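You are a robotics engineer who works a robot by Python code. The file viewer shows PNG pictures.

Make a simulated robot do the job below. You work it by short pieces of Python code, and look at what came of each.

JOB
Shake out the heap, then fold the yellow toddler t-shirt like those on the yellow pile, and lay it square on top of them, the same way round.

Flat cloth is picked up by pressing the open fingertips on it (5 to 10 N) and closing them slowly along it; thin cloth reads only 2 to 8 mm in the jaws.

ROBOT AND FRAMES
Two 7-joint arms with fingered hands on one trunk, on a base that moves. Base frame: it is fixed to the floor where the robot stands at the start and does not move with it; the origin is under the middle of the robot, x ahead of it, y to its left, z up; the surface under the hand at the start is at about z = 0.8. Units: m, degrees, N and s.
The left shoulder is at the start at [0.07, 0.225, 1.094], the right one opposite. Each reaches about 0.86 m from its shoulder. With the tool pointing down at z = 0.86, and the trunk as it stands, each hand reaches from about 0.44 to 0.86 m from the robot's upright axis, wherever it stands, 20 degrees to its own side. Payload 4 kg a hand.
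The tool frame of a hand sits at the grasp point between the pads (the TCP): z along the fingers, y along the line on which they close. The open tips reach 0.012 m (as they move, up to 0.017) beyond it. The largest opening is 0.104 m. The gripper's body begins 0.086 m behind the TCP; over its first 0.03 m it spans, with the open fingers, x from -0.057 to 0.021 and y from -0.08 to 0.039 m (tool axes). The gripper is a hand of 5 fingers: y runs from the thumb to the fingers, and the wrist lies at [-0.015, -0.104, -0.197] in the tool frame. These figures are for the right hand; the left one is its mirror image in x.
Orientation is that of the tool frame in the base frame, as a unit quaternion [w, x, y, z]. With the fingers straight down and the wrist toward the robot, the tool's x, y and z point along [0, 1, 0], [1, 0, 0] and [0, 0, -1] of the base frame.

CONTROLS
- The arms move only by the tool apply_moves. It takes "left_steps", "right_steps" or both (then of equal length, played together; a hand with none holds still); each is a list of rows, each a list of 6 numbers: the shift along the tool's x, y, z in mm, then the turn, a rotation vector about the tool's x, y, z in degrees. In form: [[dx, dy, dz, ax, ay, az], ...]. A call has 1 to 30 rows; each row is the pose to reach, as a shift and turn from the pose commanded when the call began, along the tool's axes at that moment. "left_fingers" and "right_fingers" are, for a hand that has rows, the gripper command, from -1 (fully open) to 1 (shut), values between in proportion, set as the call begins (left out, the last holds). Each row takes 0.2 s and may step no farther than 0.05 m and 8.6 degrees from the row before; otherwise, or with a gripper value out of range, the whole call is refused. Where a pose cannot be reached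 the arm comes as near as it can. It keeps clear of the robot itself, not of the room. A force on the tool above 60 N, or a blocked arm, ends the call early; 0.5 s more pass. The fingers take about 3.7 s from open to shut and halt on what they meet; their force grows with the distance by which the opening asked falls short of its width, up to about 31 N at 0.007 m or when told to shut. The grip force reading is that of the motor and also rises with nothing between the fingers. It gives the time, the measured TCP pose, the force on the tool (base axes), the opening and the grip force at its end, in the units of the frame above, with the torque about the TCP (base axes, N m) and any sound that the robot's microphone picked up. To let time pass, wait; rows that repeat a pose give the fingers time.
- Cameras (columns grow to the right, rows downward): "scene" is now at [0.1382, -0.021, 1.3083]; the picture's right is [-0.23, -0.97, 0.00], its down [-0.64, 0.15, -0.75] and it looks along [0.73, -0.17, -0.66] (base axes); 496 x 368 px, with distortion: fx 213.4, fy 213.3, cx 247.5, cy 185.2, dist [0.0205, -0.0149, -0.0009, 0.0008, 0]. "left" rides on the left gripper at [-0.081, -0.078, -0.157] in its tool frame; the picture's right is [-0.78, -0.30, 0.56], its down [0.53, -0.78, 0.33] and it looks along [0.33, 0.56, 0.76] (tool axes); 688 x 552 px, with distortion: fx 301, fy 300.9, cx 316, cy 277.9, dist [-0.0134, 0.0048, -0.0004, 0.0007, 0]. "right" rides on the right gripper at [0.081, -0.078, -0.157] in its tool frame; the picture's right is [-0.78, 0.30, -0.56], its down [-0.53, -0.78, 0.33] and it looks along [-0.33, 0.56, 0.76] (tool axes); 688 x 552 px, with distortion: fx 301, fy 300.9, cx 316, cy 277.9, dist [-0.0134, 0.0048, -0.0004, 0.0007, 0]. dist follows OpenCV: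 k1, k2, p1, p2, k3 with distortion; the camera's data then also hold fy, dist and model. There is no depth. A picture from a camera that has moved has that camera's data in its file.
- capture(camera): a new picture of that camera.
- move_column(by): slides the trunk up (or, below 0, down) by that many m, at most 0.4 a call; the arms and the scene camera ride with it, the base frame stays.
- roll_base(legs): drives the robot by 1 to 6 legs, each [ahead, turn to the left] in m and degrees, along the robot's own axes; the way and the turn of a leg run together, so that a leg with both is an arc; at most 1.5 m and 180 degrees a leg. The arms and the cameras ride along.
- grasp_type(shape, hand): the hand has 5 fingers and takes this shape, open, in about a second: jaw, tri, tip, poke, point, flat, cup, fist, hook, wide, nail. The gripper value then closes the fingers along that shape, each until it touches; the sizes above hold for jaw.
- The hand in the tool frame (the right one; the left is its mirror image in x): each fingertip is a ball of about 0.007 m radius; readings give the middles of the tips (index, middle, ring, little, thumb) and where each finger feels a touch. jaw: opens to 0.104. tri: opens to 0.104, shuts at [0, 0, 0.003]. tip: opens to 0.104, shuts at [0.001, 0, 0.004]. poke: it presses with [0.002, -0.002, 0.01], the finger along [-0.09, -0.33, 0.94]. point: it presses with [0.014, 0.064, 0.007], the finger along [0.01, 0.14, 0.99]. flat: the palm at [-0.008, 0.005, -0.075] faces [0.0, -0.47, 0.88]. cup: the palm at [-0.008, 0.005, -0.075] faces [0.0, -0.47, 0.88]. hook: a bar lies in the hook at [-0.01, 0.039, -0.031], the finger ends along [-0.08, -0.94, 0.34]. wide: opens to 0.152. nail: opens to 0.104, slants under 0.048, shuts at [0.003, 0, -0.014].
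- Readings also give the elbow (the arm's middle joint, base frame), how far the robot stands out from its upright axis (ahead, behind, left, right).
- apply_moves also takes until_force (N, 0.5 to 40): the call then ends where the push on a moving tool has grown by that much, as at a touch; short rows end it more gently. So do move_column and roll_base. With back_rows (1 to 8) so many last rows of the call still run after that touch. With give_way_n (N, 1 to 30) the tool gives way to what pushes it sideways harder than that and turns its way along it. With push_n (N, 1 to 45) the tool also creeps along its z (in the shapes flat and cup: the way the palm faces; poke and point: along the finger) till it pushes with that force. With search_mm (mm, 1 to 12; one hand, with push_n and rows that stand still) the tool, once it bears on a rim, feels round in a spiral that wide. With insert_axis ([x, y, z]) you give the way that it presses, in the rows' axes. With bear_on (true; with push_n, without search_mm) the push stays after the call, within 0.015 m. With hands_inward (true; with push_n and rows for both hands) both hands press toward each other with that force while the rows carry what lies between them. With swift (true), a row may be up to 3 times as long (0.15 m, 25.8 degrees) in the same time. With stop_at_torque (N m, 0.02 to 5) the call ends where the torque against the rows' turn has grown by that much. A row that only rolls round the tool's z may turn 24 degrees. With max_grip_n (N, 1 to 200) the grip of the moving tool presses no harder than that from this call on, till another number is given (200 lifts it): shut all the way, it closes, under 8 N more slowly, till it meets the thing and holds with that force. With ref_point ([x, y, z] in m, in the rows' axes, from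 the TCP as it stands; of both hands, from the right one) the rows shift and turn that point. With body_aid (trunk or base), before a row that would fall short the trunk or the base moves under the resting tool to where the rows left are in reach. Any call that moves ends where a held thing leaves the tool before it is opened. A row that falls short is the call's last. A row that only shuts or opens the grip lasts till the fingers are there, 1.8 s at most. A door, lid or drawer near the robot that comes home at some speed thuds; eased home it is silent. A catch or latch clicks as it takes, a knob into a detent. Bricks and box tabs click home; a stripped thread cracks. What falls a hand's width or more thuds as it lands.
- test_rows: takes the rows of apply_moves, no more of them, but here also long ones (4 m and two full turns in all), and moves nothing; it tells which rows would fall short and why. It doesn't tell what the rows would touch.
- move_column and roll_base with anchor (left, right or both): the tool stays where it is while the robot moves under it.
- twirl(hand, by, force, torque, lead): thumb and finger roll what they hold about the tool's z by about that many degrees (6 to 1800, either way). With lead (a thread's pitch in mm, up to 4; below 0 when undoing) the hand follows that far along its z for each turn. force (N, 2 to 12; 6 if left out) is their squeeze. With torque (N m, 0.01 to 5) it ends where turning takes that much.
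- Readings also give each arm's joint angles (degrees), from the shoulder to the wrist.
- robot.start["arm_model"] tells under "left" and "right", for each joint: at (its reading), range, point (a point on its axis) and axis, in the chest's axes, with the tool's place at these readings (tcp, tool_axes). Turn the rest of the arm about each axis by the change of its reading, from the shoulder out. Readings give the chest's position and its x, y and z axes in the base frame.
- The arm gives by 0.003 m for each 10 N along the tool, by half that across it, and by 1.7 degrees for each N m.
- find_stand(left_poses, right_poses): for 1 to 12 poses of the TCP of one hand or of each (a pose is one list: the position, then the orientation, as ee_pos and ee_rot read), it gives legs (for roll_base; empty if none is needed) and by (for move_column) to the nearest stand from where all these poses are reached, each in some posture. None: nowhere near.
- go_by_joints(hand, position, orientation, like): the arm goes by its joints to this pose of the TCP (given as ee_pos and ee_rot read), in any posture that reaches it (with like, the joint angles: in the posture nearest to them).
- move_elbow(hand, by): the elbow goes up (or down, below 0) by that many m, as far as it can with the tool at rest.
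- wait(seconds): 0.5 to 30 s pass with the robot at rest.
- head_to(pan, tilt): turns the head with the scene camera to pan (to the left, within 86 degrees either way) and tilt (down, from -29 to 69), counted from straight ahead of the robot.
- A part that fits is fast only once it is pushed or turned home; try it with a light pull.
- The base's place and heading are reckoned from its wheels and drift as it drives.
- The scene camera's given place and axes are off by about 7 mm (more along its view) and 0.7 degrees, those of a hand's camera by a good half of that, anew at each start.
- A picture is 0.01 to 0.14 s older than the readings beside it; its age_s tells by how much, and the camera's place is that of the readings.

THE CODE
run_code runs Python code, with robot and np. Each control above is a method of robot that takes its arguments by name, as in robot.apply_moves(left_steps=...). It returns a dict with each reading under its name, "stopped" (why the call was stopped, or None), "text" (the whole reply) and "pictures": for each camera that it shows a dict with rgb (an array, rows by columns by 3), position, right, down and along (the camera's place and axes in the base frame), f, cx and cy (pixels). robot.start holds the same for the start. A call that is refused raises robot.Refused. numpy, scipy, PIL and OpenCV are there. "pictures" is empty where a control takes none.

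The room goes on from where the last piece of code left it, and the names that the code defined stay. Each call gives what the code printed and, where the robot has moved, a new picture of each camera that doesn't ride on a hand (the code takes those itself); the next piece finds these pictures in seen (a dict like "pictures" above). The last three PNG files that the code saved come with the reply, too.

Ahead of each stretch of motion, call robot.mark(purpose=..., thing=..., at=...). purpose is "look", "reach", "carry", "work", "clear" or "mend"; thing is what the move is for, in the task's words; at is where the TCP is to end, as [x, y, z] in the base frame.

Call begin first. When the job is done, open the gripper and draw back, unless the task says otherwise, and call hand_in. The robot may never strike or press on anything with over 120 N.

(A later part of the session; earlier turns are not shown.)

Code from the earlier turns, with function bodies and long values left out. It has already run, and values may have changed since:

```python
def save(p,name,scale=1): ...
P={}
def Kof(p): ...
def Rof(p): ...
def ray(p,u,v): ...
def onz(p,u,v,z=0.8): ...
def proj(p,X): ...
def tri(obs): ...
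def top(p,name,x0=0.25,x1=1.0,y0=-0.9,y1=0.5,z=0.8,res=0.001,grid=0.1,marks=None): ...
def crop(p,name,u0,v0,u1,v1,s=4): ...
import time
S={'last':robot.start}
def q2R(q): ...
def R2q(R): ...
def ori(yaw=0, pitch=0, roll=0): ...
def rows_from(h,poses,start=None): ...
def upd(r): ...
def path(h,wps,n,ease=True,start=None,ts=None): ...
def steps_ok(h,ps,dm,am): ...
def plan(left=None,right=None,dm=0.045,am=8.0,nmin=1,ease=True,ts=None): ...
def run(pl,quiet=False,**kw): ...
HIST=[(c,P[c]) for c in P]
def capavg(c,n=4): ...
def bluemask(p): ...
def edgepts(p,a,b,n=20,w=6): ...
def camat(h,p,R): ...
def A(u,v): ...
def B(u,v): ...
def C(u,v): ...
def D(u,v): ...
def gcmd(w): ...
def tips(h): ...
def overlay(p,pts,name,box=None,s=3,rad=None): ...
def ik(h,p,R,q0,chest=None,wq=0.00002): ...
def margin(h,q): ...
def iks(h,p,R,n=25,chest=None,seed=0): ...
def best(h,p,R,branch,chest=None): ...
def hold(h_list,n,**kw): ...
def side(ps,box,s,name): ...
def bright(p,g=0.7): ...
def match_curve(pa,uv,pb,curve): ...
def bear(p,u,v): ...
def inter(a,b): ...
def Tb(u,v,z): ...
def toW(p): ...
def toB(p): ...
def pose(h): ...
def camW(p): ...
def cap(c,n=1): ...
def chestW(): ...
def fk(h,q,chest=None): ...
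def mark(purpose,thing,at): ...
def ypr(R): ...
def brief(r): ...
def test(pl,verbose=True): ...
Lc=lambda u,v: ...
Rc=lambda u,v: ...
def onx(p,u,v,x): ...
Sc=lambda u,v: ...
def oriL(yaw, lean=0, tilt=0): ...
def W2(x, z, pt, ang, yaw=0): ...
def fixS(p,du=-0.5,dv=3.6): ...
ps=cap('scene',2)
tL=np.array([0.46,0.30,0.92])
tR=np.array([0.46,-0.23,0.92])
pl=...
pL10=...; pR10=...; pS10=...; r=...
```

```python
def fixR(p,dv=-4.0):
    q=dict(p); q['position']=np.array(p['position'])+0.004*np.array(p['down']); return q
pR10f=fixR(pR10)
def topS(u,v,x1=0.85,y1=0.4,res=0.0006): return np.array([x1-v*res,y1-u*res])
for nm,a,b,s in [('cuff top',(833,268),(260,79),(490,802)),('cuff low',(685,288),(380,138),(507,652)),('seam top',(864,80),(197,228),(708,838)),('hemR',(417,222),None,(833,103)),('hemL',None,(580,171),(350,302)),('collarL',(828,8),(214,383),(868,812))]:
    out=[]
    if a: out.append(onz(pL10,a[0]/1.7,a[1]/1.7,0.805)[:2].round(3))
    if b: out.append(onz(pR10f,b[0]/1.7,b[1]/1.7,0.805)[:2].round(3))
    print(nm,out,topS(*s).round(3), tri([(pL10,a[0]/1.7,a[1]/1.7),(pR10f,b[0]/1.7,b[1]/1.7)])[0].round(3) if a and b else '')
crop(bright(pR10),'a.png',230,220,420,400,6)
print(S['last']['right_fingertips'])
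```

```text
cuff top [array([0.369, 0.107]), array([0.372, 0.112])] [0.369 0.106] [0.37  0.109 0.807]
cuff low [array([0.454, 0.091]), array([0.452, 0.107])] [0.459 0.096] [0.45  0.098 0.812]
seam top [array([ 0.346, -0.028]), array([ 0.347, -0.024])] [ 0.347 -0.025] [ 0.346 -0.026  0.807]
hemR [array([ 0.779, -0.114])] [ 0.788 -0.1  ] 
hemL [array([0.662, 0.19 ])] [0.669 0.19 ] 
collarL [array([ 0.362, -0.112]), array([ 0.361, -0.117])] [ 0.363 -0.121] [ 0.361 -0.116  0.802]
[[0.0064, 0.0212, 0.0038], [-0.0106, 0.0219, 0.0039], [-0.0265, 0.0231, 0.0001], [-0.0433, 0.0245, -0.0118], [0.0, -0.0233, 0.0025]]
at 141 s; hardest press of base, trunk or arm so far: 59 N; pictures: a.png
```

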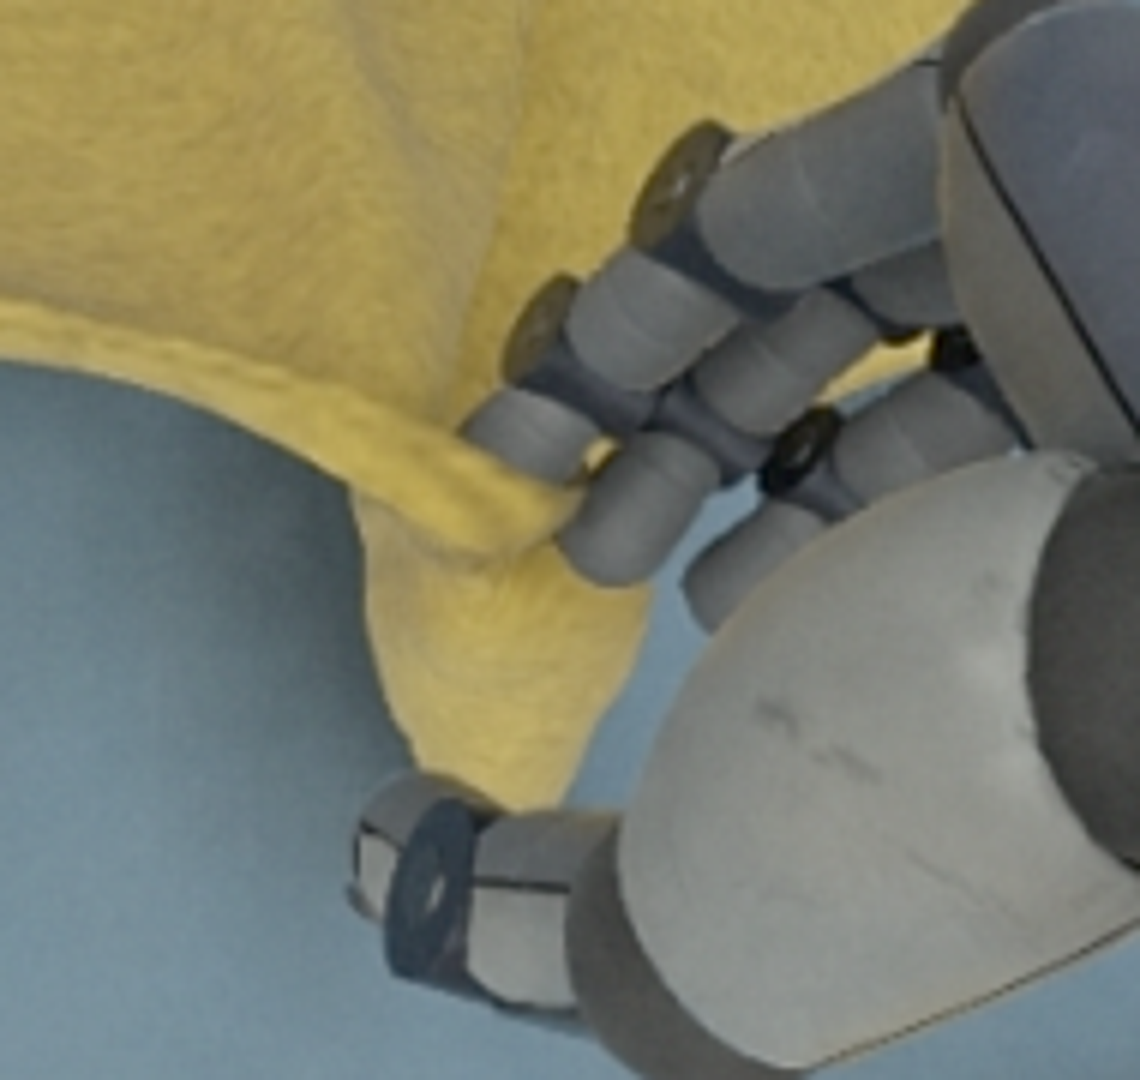

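```python
def touch(hs,depth=0.02,f=6):
    pl={h:[(pose(h)[0]+np.array([0,0,-depth*(i+1)/4]),pose(h)[1]) for i in range(4)] for h in hs}
    return run(pl,quiet=True,until_force=f)
def pinch(hs,f=6,grip=15,n=3):
    return hold(hs,n,push_n=f,max_grip_n=grip,**{h+'_fingers':1 for h in hs})
tL=np.array([0.392,0.083,0.824])
pl=plan(left=[([0.40,0.11,0.865],ori(-69)),(tL,ori(-70))],dm=0.04)
if test(pl):
    mark('mend','left sleeve of the yellow t-shirt',[0.392,0.083,0.812])
    r=run(pl,left_fingers=gcmd(0.028),quiet=True)
    r=touch(['left']); brief(r)
    pa=cap('left')
    r=pinch(['left']); brief(r); print(r['left_fingertips'])
    pb=cap('left')
    side([bright(pa),bright(pb)],(200,190,460,450),3,'a.png')
```

```text
8 rows: ['every row is in reach']
t 144.4 stopped stopped in row 4 (left hand): the force on the tool changed by as much as was asked; the commanded pose now lies on the row's line, as far along as the tool got
  left [0.3919 0.0831 0.8134] [-69.9  -0.    0. ] F [1.5 0.7 2.6] w 0.0262 gap 0.0441 g 0.1 elb [0.29 0.47 1.12] j [  79   52 -109  124   61  -35   12]
  right [ 0.46   -0.2301  0.9203] [60.1  0.1 -0.3] F [-0.4 -1.3 -1.1] w 0.0304 gap 0.0449 g 0.0 elb [ 0.2  -0.53  1.19] j [ 106   69 -118  118  101  -40  -20]
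  * stopped in row 4 (left hand): the force on the tool changed by as much as was asked; the commanded pose now lies on the row's line, as far along as the tool got
t 146.7 stopped None
  left [0.3919 0.0827 0.8138] [-70.    0.    0.1] F [0.7 0.1 4.8] w 0.0 gap 0.0090 g 15.3 elb [0.29 0.47 1.12] j [  79   52 -109  124   61  -35   12]
  right [ 0.4596 -0.2304  0.9205] [60.1  0.1 -0.3] F [-0.5 -1.1 -1.2] w 0.0304 gap 0.0449 g 0.0 elb [ 0.2  -0.53  1.19] j [ 106   69 -118  118  101  -40  -20]
[[-0.0021, 0.0021, 0.0037], [0.0122, 0.0041, 0.0049], [0.0279, 0.0004, -0.0004], [0.0426, 0.002, -0.0118], [0.0015, -0.0059, 0.0041]]
at 147 s; hardest press of base, trunk or arm so far: 59 N; pictures: scene, a.png
```

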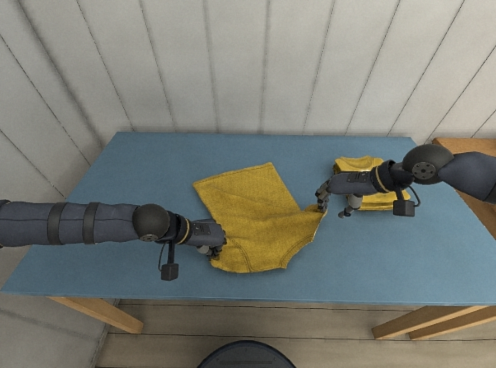

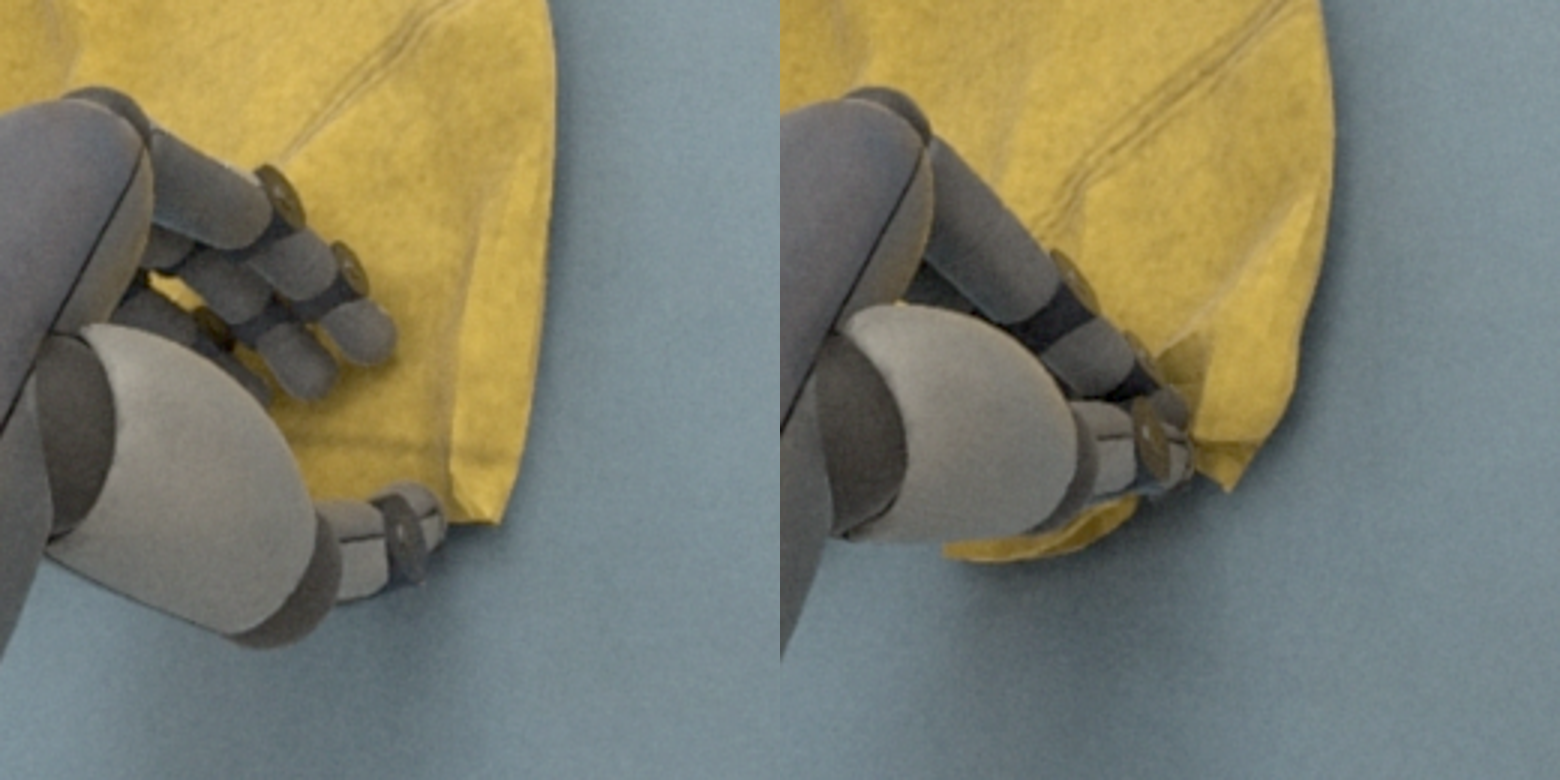

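```python
pl=plan(left=[([0.405,0.11,0.828],ori(-75)),([0.465,0.215,0.824],ori(-95))],right=[([0.435,-0.205,0.895],ori(60)),([0.357,-0.115,0.826],ori(60))],ts=[0.25,1],dm=0.018,am=5)
print([round(float(np.linalg.norm(a[0]-b[0])),3) for a,b in zip(pl['left'],pl['right'])])
if test(pl):
    mark('mend','yellow t-shirt',[0.357,-0.115,0.826])
    r=run(pl)
    pS11=fixS(cap('scene',3)); top(bright(pS11),'a.png',0.26,0.85,-0.33,0.37,z=0.805,res=0.0006,grid=0.05)
    side([bright(cap('left')),bright(cap('right'))],(0,0,688,552),1.1,'b.png')
```

```text
[0.334, 0.329, 0.325, 0.323, 0.322, 0.321, 0.322, 0.325, 0.328, 0.333, 0.338, 0.343, 0.347]
13 rows: ['every row is in reach']
t 152.8 stopped None
  left [0.4647 0.2162 0.8218] [-94.8  -0.3  -0.1] F [0.5 0.4 0.2] w 0.0 gap 0.0086 g 15.0 elb [0.26 0.49 1.13] j [  81   59 -103   98  120  -53  -73]
  right [ 0.3567 -0.1154  0.8264] [60.1 -0.2  0.2] F [-0.3 -0.1 -1.3] w 0.0304 gap 0.0449 g 0.1 elb [ 0.26 -0.5   1.14] j [  84   57 -117  134   43  -38   36]
at 153 s; hardest press of base, trunk or arm so far: 59 N; pictures: scene, a.png, b.png
```

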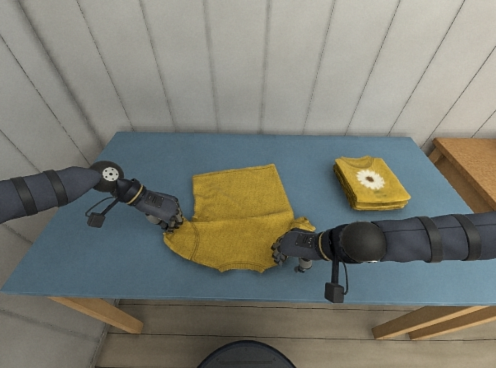

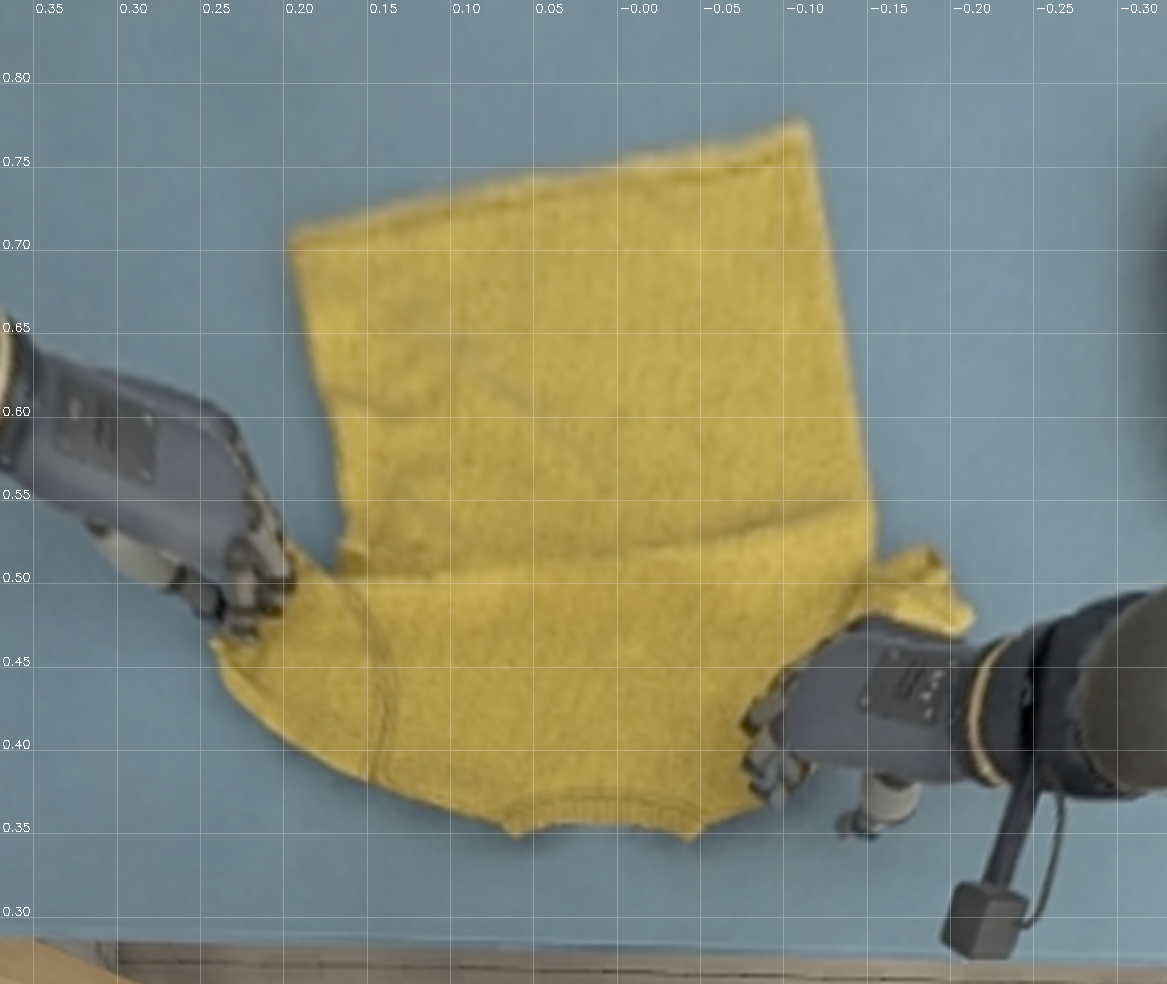

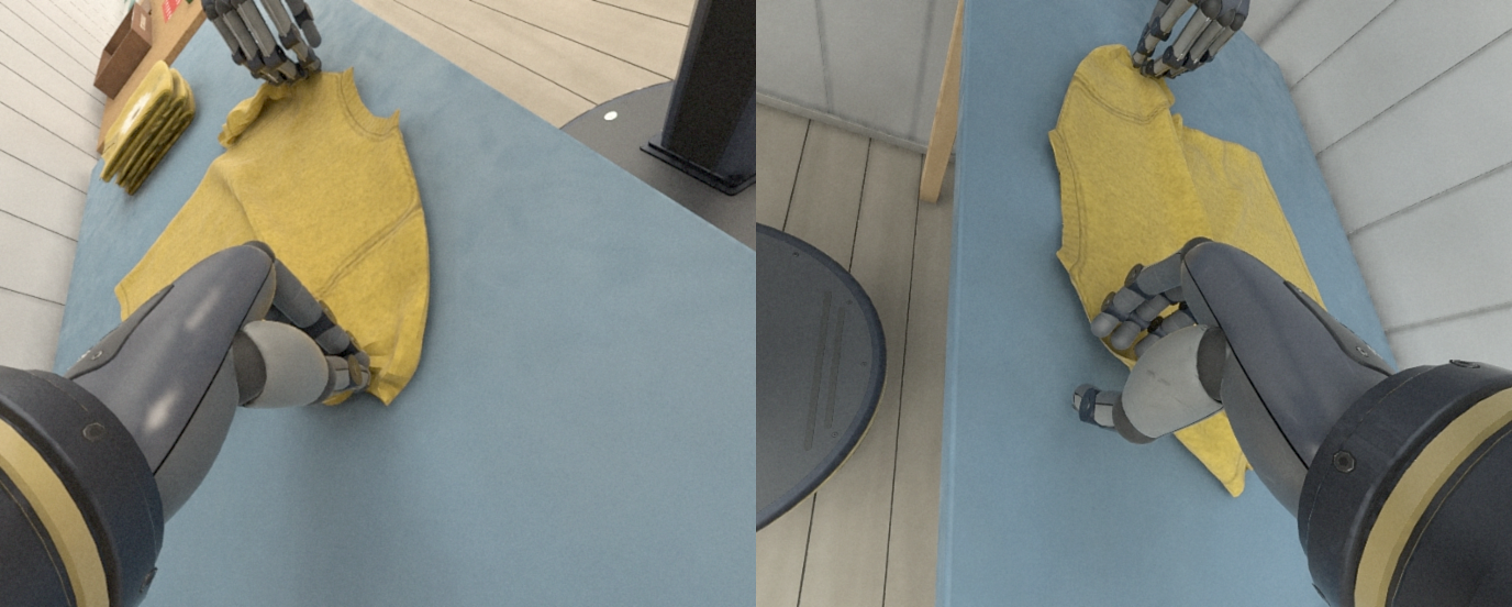

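```python
crop(bright(P['right']),'a.png',250,210,470,470,4); crop(bright(P['left']),'b.png',170,0,380,160,6)
```

```text
at 153 s; hardest press of base, trunk or arm so far: 59 N; pictures: a.png, b.png
```

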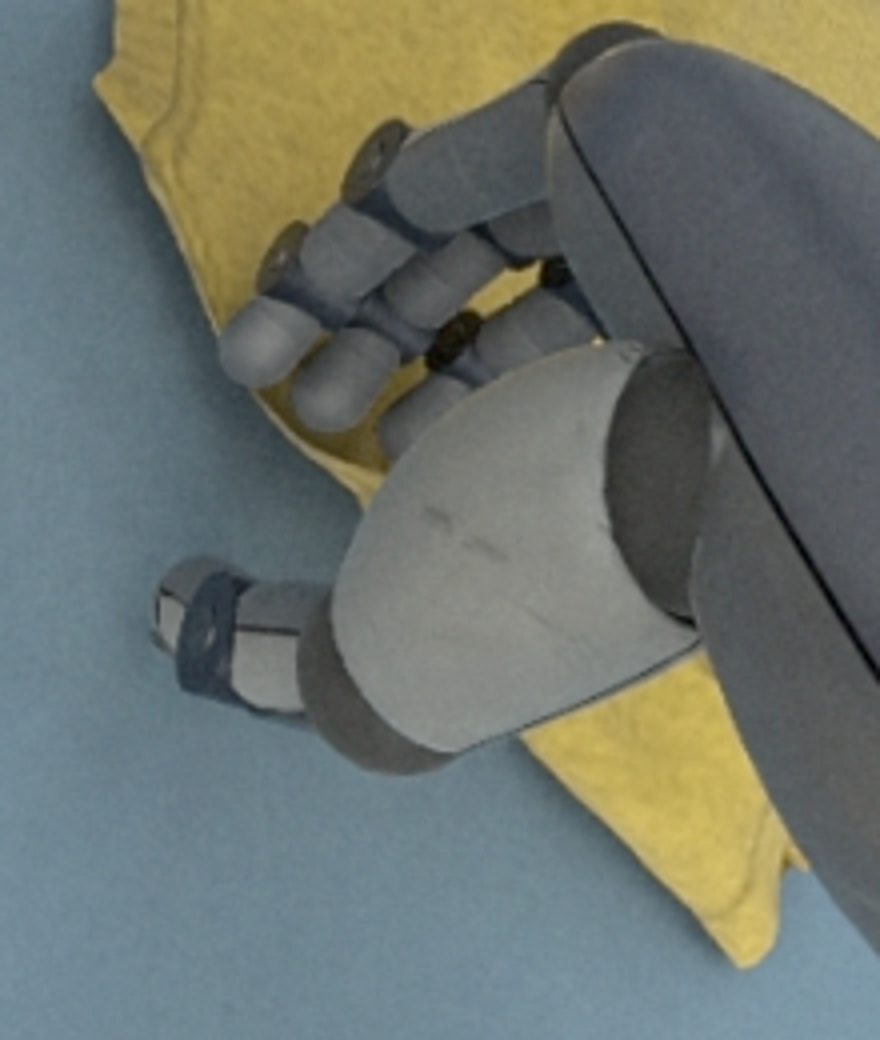

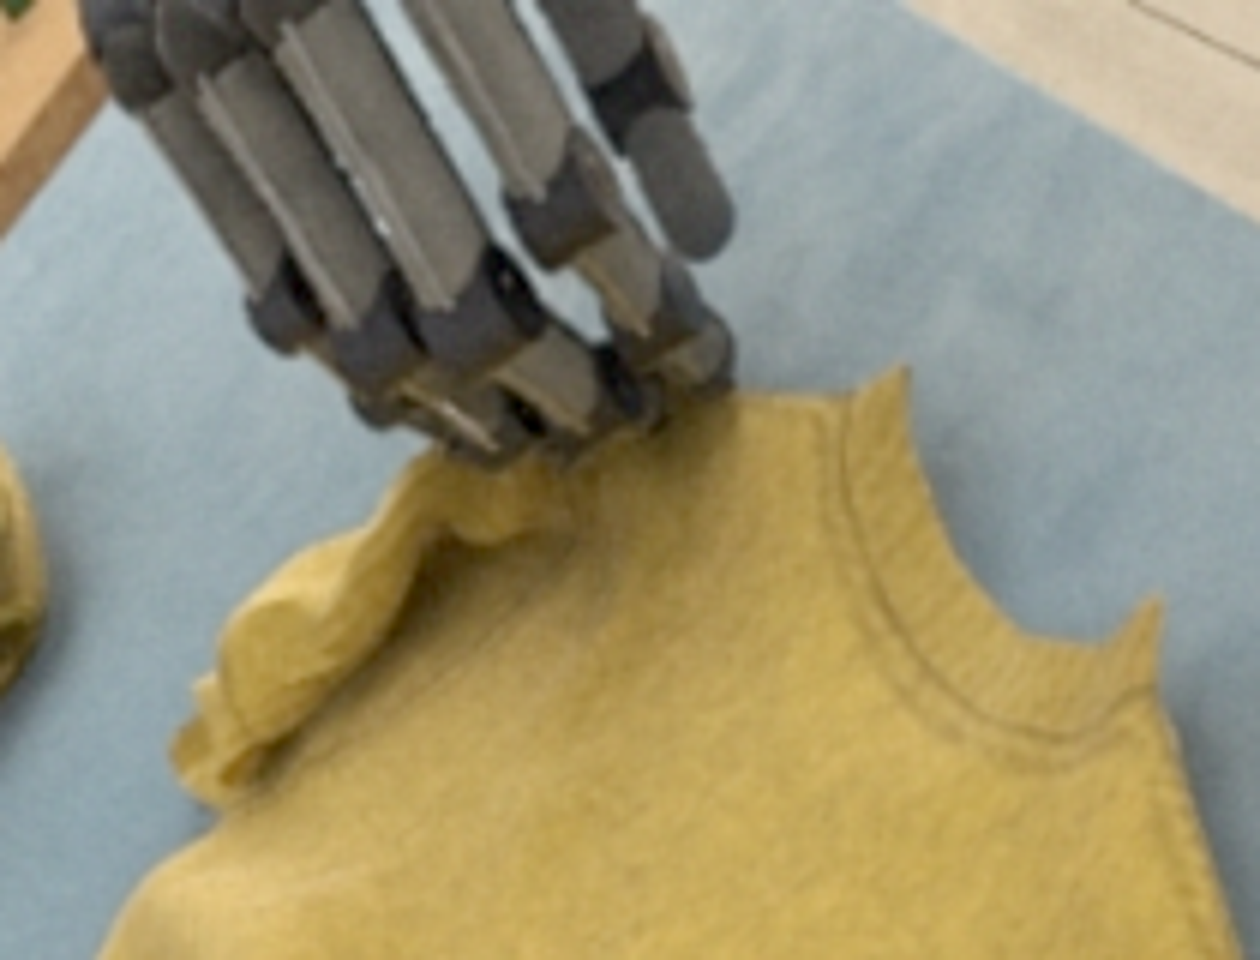

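```python
pl=plan(left=[([0.445,0.212,0.824],ori(-92)),([0.418,0.205,0.824],ori(-85))],right=[([0.362,-0.118,0.87],ori(62)),([0.45,-0.22,0.91],ori(85))],ts=[0.4,1],dm=0.025,am=5)
if test(pl):
    mark('mend','right sleeve of the yellow t-shirt',[0.45,-0.22,0.91])
    r=run(pl)
    pS12=fixS(cap('scene',3)); top(bright(pS12),'a.png',0.26,0.85,-0.33,0.37,z=0.805,res=0.0006,grid=0.05)
    pL12=cap('left'); pR12=fixR(cap('right',2)); save(bright(pR12),'b.png',2); crop(bright(pL12),'c.png',100,0,420,250,4)
```

```text
13 rows: ['every row is in reach']
t 156.4 stopped None
  left [0.4174 0.205  0.8239] [-85.3  -0.   -0.1] F [0.7 0.7 0.5] w 0.0 gap 0.0086 g 15.0 elb [0.22 0.51 1.14] j [  83   66 -108  112  110  -42  -56]
  right [ 0.4492 -0.2202  0.9098] [84.9 -0.  -0.3] F [-0.3 -0.6  0.3] w 0.0304 gap 0.0449 g 0.0 elb [ 0.23 -0.52  1.19] j [ 102   64 -114  110  120  -49  -55]
at 156 s; hardest press of base, trunk or arm so far: 59 N; pictures: scene, a.png, b.png, c.png
```

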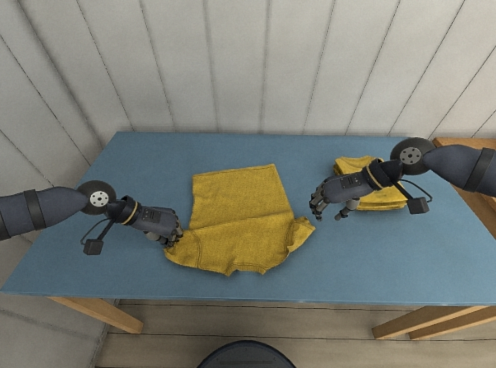

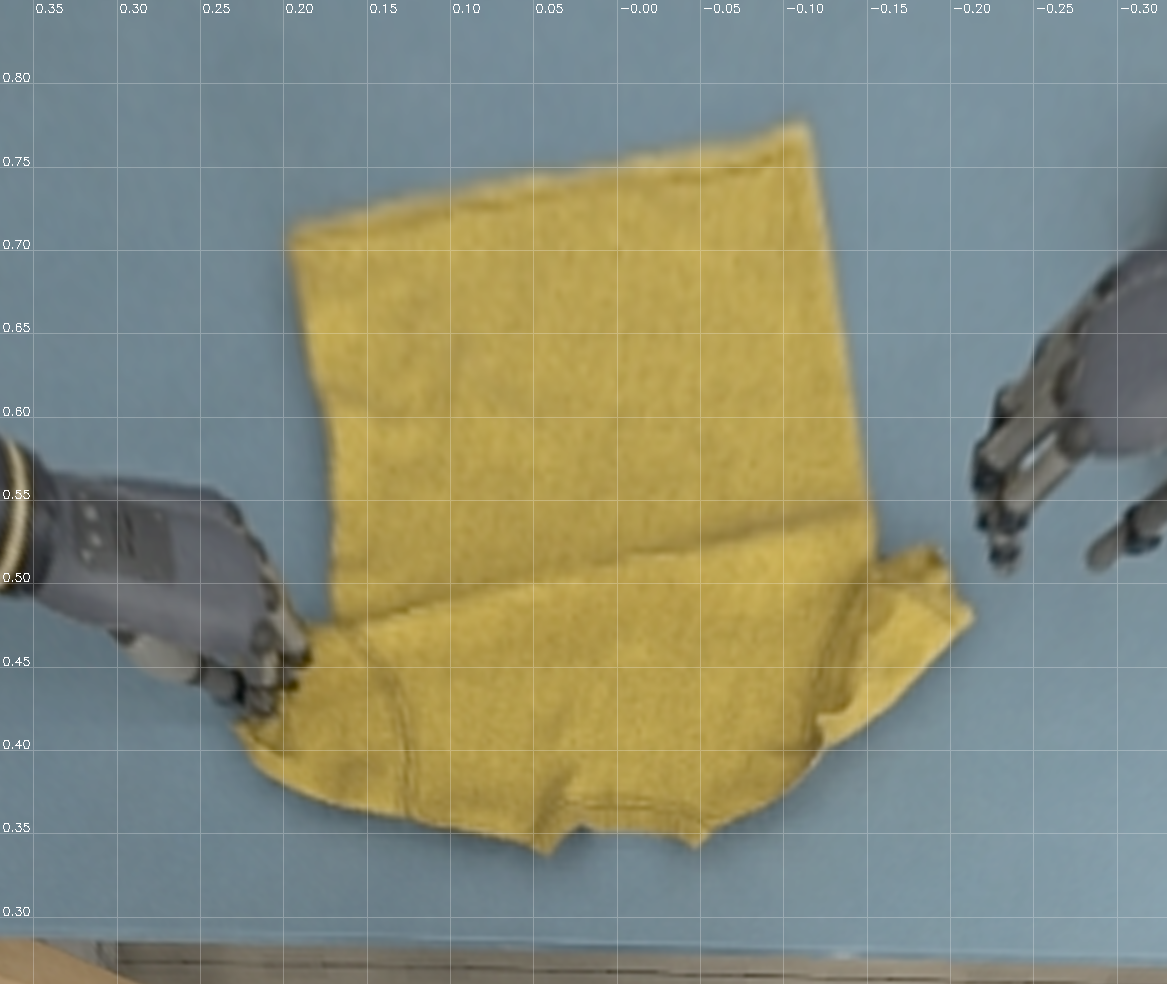

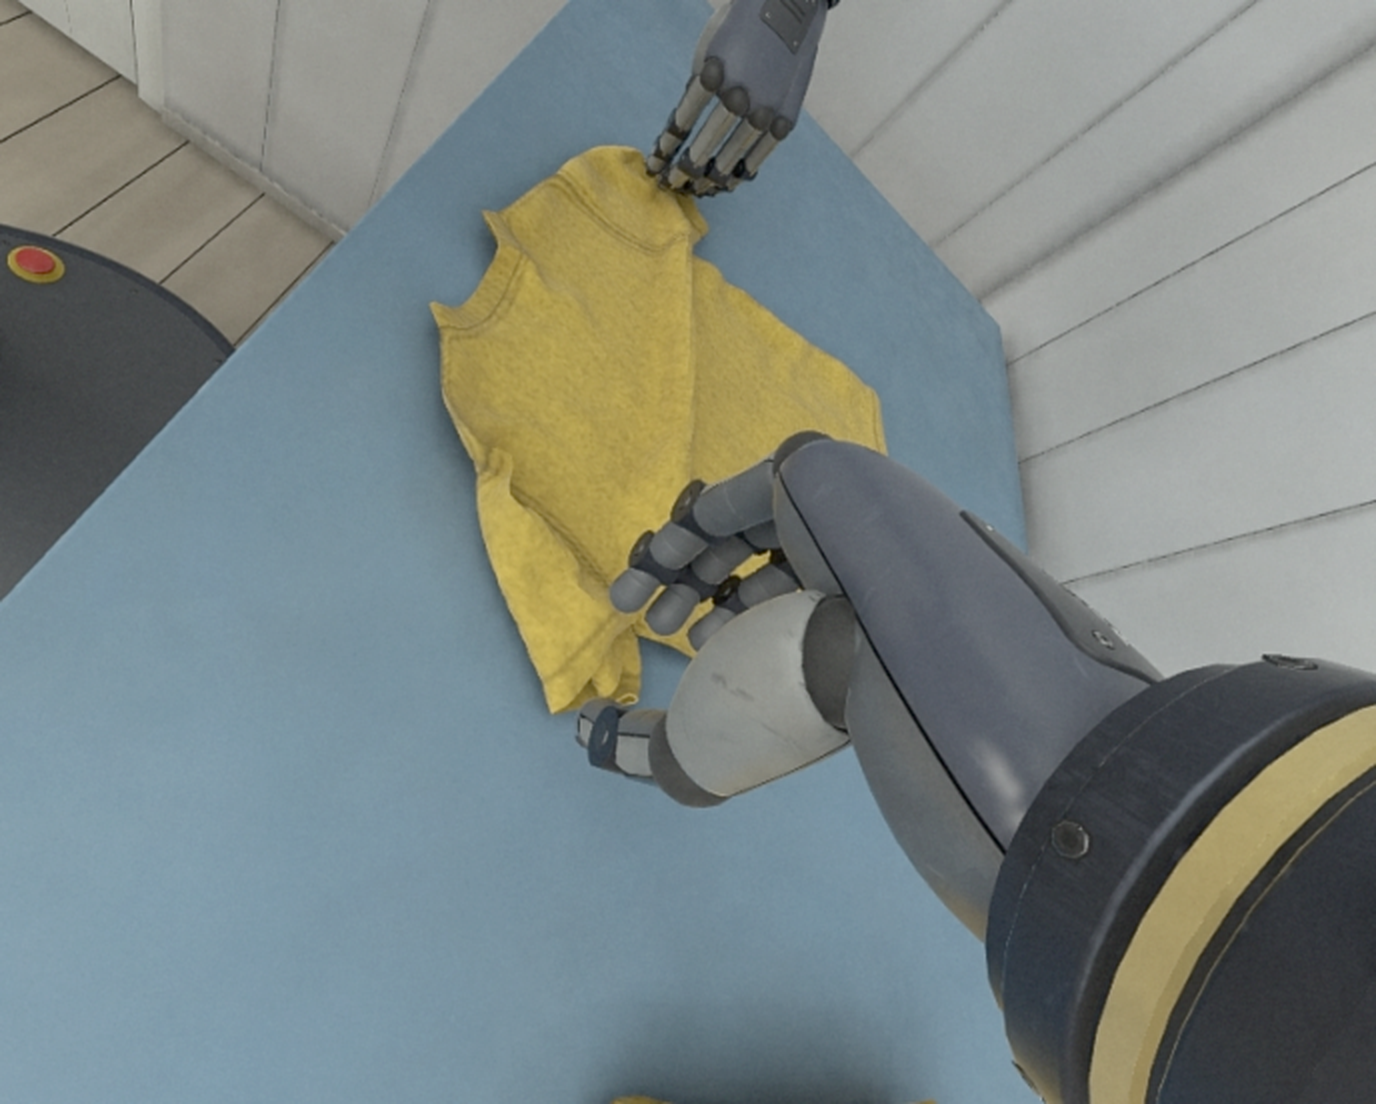

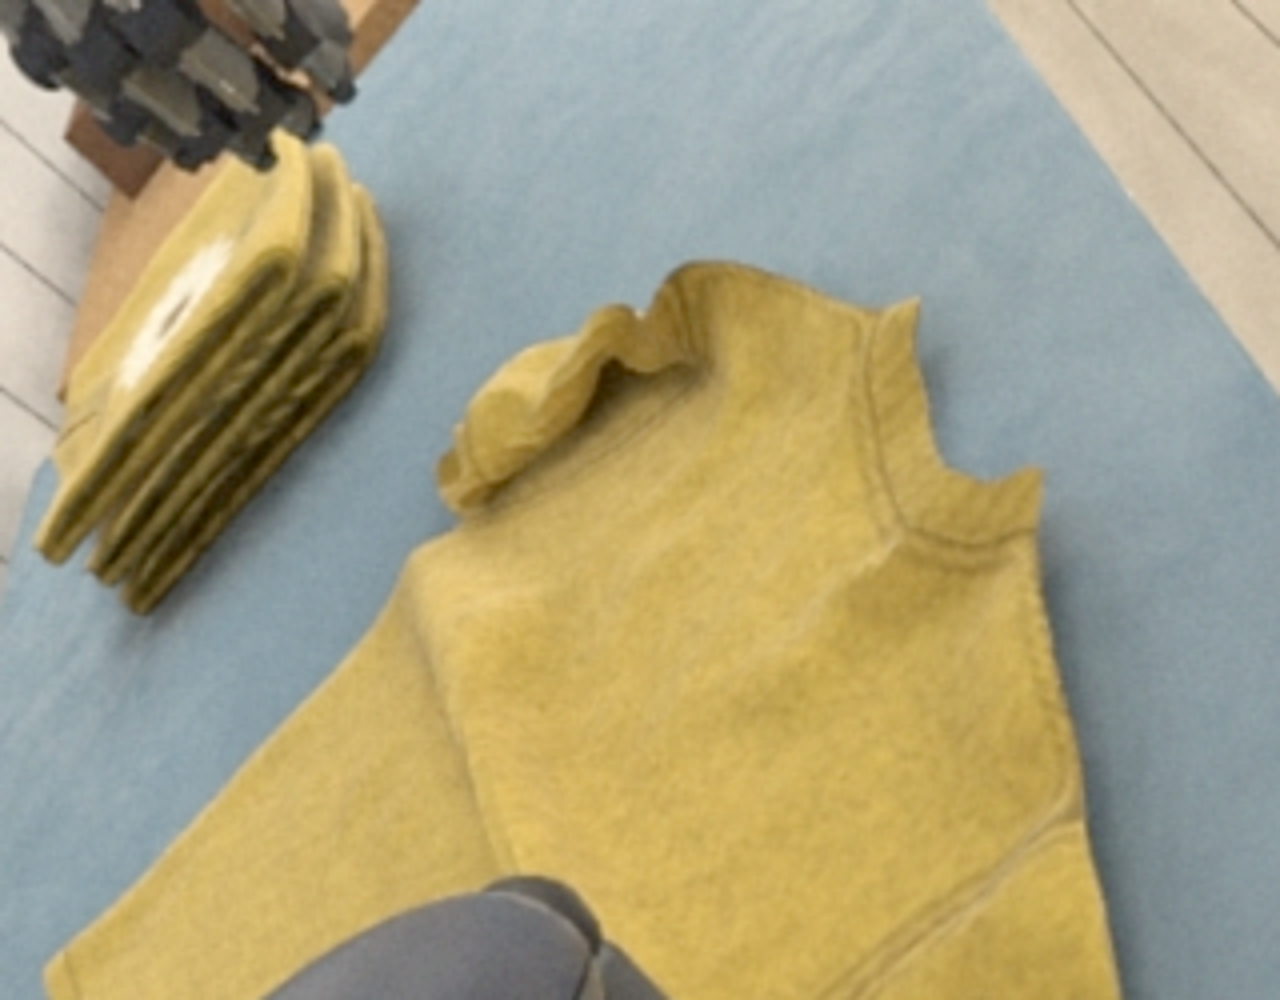

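```python
uv=proj(pS12,[[0.85-617*0.0006,0.37-973*0.0006,0.805]])[0]
print(tri([(pR12,552/2,713/2),(pS12,*uv)]), onz(pR12,552/2,713/2,0.805))
tR=np.array([0.466,-0.186,0.828])
pl=plan(right=[([0.464,-0.192,0.86],ori(108)),(tR,ori(112))],dm=0.03,am=6)
if test(pl):
    mark('reach','right sleeve of the yellow t-shirt',[0.466,-0.186,0.813])
    r=run(pl,right_fingers=gcmd(0.02),quiet=True)
    overlay(bright(fixR(cap('right'))),tips('right'),'b.png',(160,190,420,450),3)
```

```text
(array([ 0.47906991, -0.21439757,  0.80359754]), [0.0014140462538112957, 0.0014140462538111877]) [ 0.47695295 -0.2153338   0.805     ]
6 rows: ['every row is in reach']
at 158 s; hardest press of base, trunk or arm so far: 59 N; pictures: scene, b.png
```

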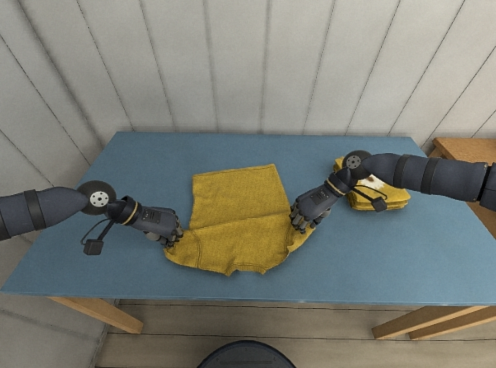

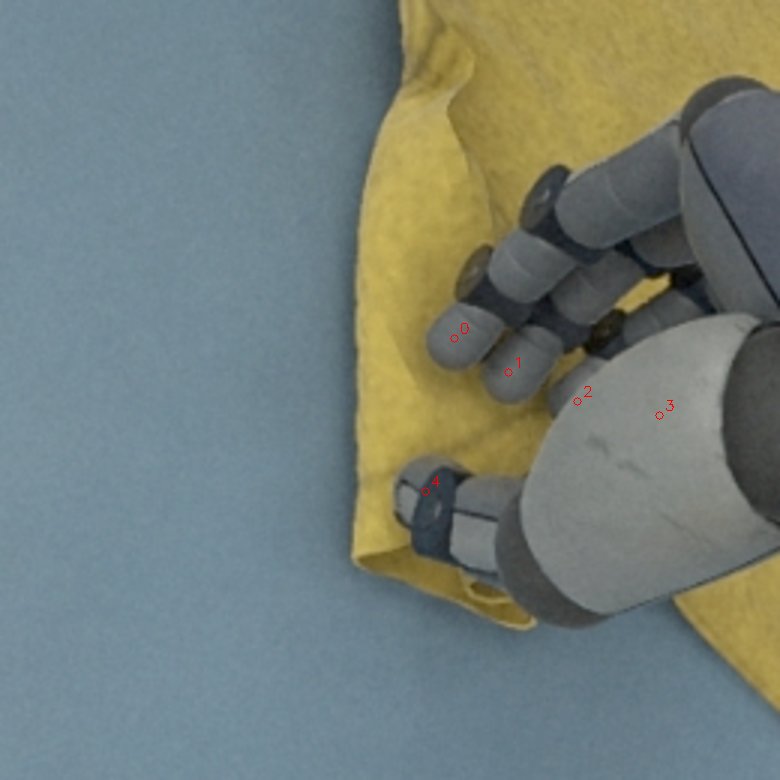

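```python
p,R=pose('right'); t=p+R.apply([0.005,-0.004,0]); t[2]=0.809
pl={'right':[(p+(t-p)*k,R) for k in(0.35,0.6,0.8,1.0)]}
r=run(pl,quiet=True,until_force=6); brief(r)
r=pinch(['right']); brief(r); print(r['right_fingertips'])
pb=cap('right'); crop(bright(pb),'b.png',160,190,420,450,3)
ft=np.array(r['right_fingertips'])
if ft[:2,1].mean()-ft[4,1]>0.004:
    pl=plan(left=[([0.41,0.207,0.824],ori(-84)),([0.388,0.208,0.824],ori(-82))],right=[([0.462,-0.193,0.826],ori(108)),([0.445,-0.205,0.825],ori(100))],ts=[0.4,1],dm=0.008,am=4)
    mark('work','sleeves of the yellow t-shirt',[0.445,-0.205,0.825])
    r=run(pl)
    pS13=fixS(cap('scene',3)); top(bright(pS13),'a.png',0.26,0.85,-0.33,0.37,z=0.805,res=0.0006,grid=0.05)
    side([bright(cap('left')),bright(cap('right'))],(0,0,688,552),1.1,'c.png')
```

```text
t 159.8 stopped stopped in row 4 (right hand): the force on the tool changed by as much as was asked; the commanded pose now lies on the row's line, as far along as the tool got
  left [0.417  0.2052 0.8239] [-85.3  -0.   -0.1] F [0.7 0.9 0.2] w 0.0 gap 0.0086 g 14.9 elb [0.22 0.51 1.14] j [  83   66 -108  112  110  -42  -56]
  right [ 0.4634 -0.1891  0.8147] [112.1   0.3   0.3] F [-1.6 -1.1  2.1] w 0.0203 gap 0.0342 g 0.2 elb [ 0.3  -0.46  1.14] j [  86   48 -111   91  128  -58  -88]
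  * stopped in row 4 (right hand): the force on the tool changed by as much as was asked; the commanded pose now lies on the row's line, as far along as the tool got
t 161.9 stopped None
  left [0.4169 0.2053 0.824 ] [-85.3  -0.    0. ] F [0.7 0.9 0.2] w 0.0 gap 0.0086 g 15.4 elb [0.22 0.51 1.14] j [  83   66 -108  112  110  -42  -56]
  right [ 0.4631 -0.1895  0.8145] [112.1   0.3   0.2] F [-2.6 -0.7  5.5] w 0.0 gap 0.0130 g 15.4 elb [ 0.3  -0.47  1.14] j [  86   48 -111   91  128  -58  -88]
[[0.0033, 0.0064, 0.005], [-0.012, 0.0048, 0.0045], [-0.0268, -0.0005, 0.0019], [-0.0428, 0.0009, -0.0115], [-0.0022, -0.0074, 0.0042]]
t 163.6 stopped None
  left [0.3887 0.2072 0.8243] [-82.1  -0.1  -0.1] F [ 2.   1.  -0.1] w 0.0 gap 0.0086 g 14.8 elb [0.2  0.52 1.14] j [  83   71 -110  119  104  -39  -49]
  right [ 0.4459 -0.2054  0.8223] [99.9 -0.2 -0.2] F [ 0.4 -1.  -0.5] w 0.0 gap 0.0123 g 15.1 elb [ 0.27 -0.5   1.15] j [  87   56 -112  101  123  -50  -76]
at 164 s; hardest press of base, trunk or arm so far: 59 N; pictures: scene, b.png, a.png, c.png
```

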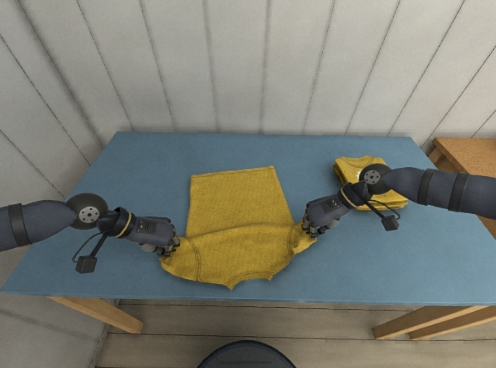

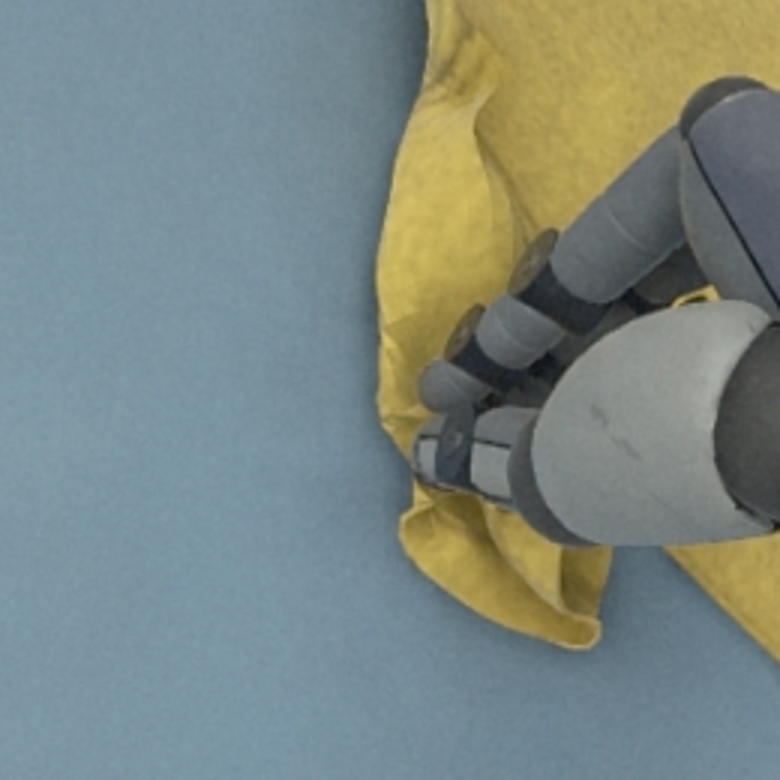

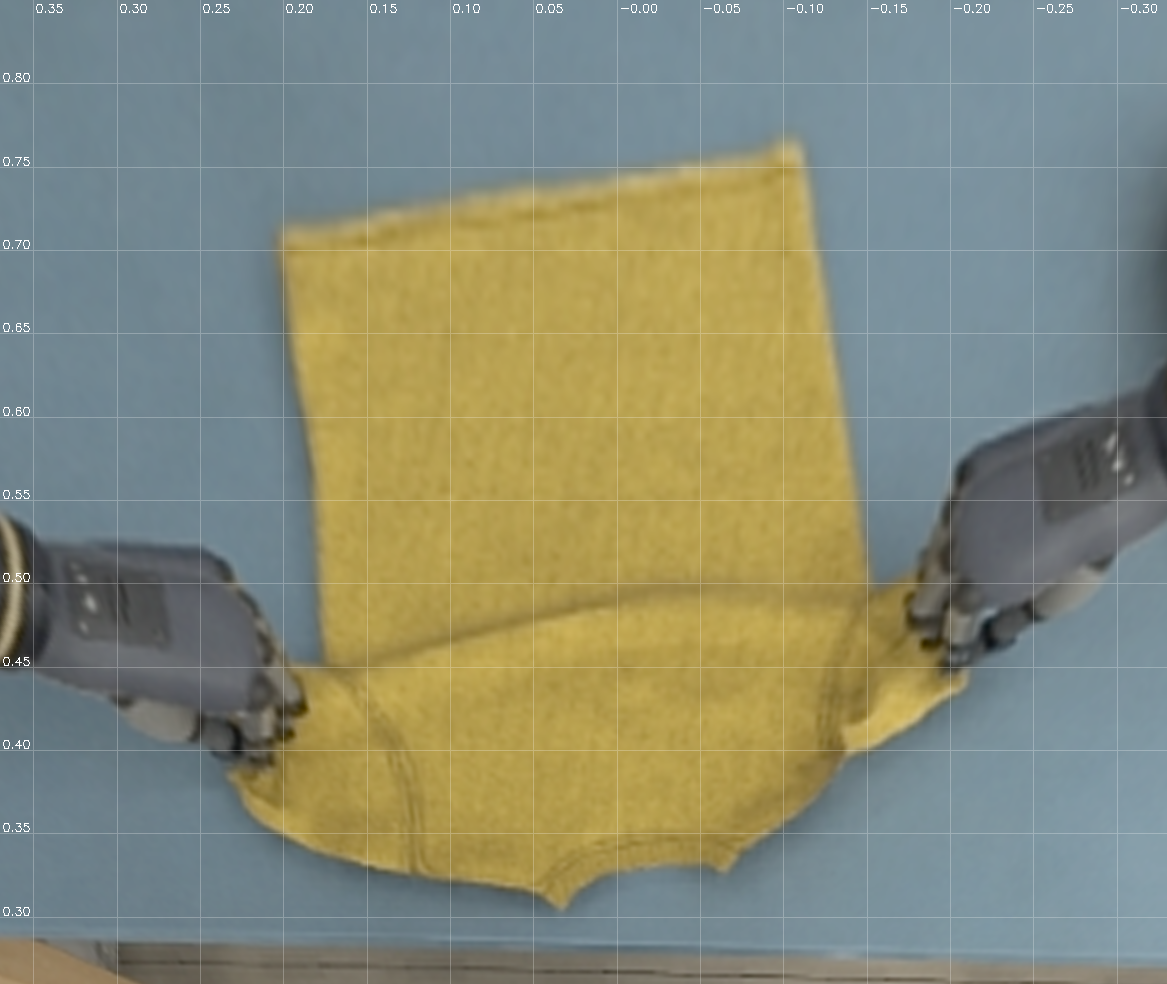

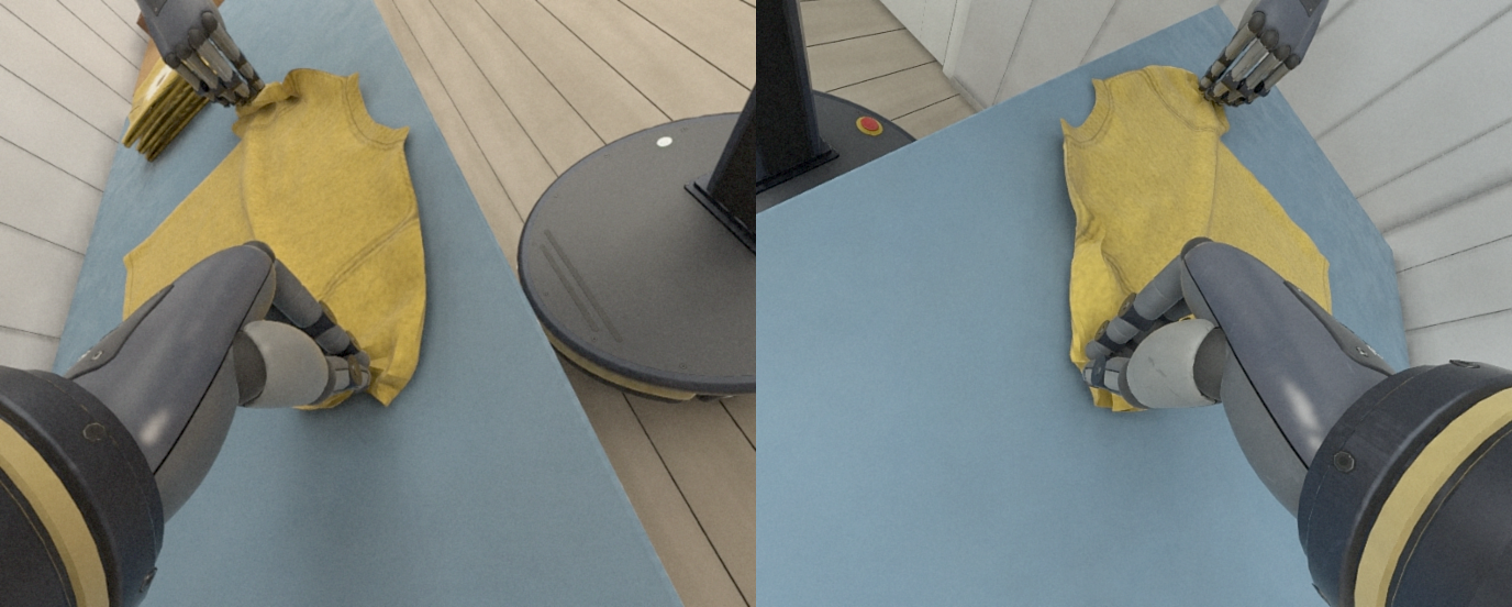

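```python
crop(bright(pS10),'a.png',320,145,425,220,10)
pS10b=[p for c,p in HIST if c=='scene']
# scene picture with the pile unhidden (hands still at the shoulders)
idx=[i for i,(c,p) in enumerate(HIST) if c=='scene']
print(len(idx))
pSp=fixS(HIST[idx[-5]][1]); crop(bright(pSp),'a.png',320,145,425,220,10)
crop(bright(pL12),'b.png',100,20,210,165,7)
```

```text
26
at 164 s; hardest press of base, trunk or arm so far: 59 N; pictures: a.png, b.png
```

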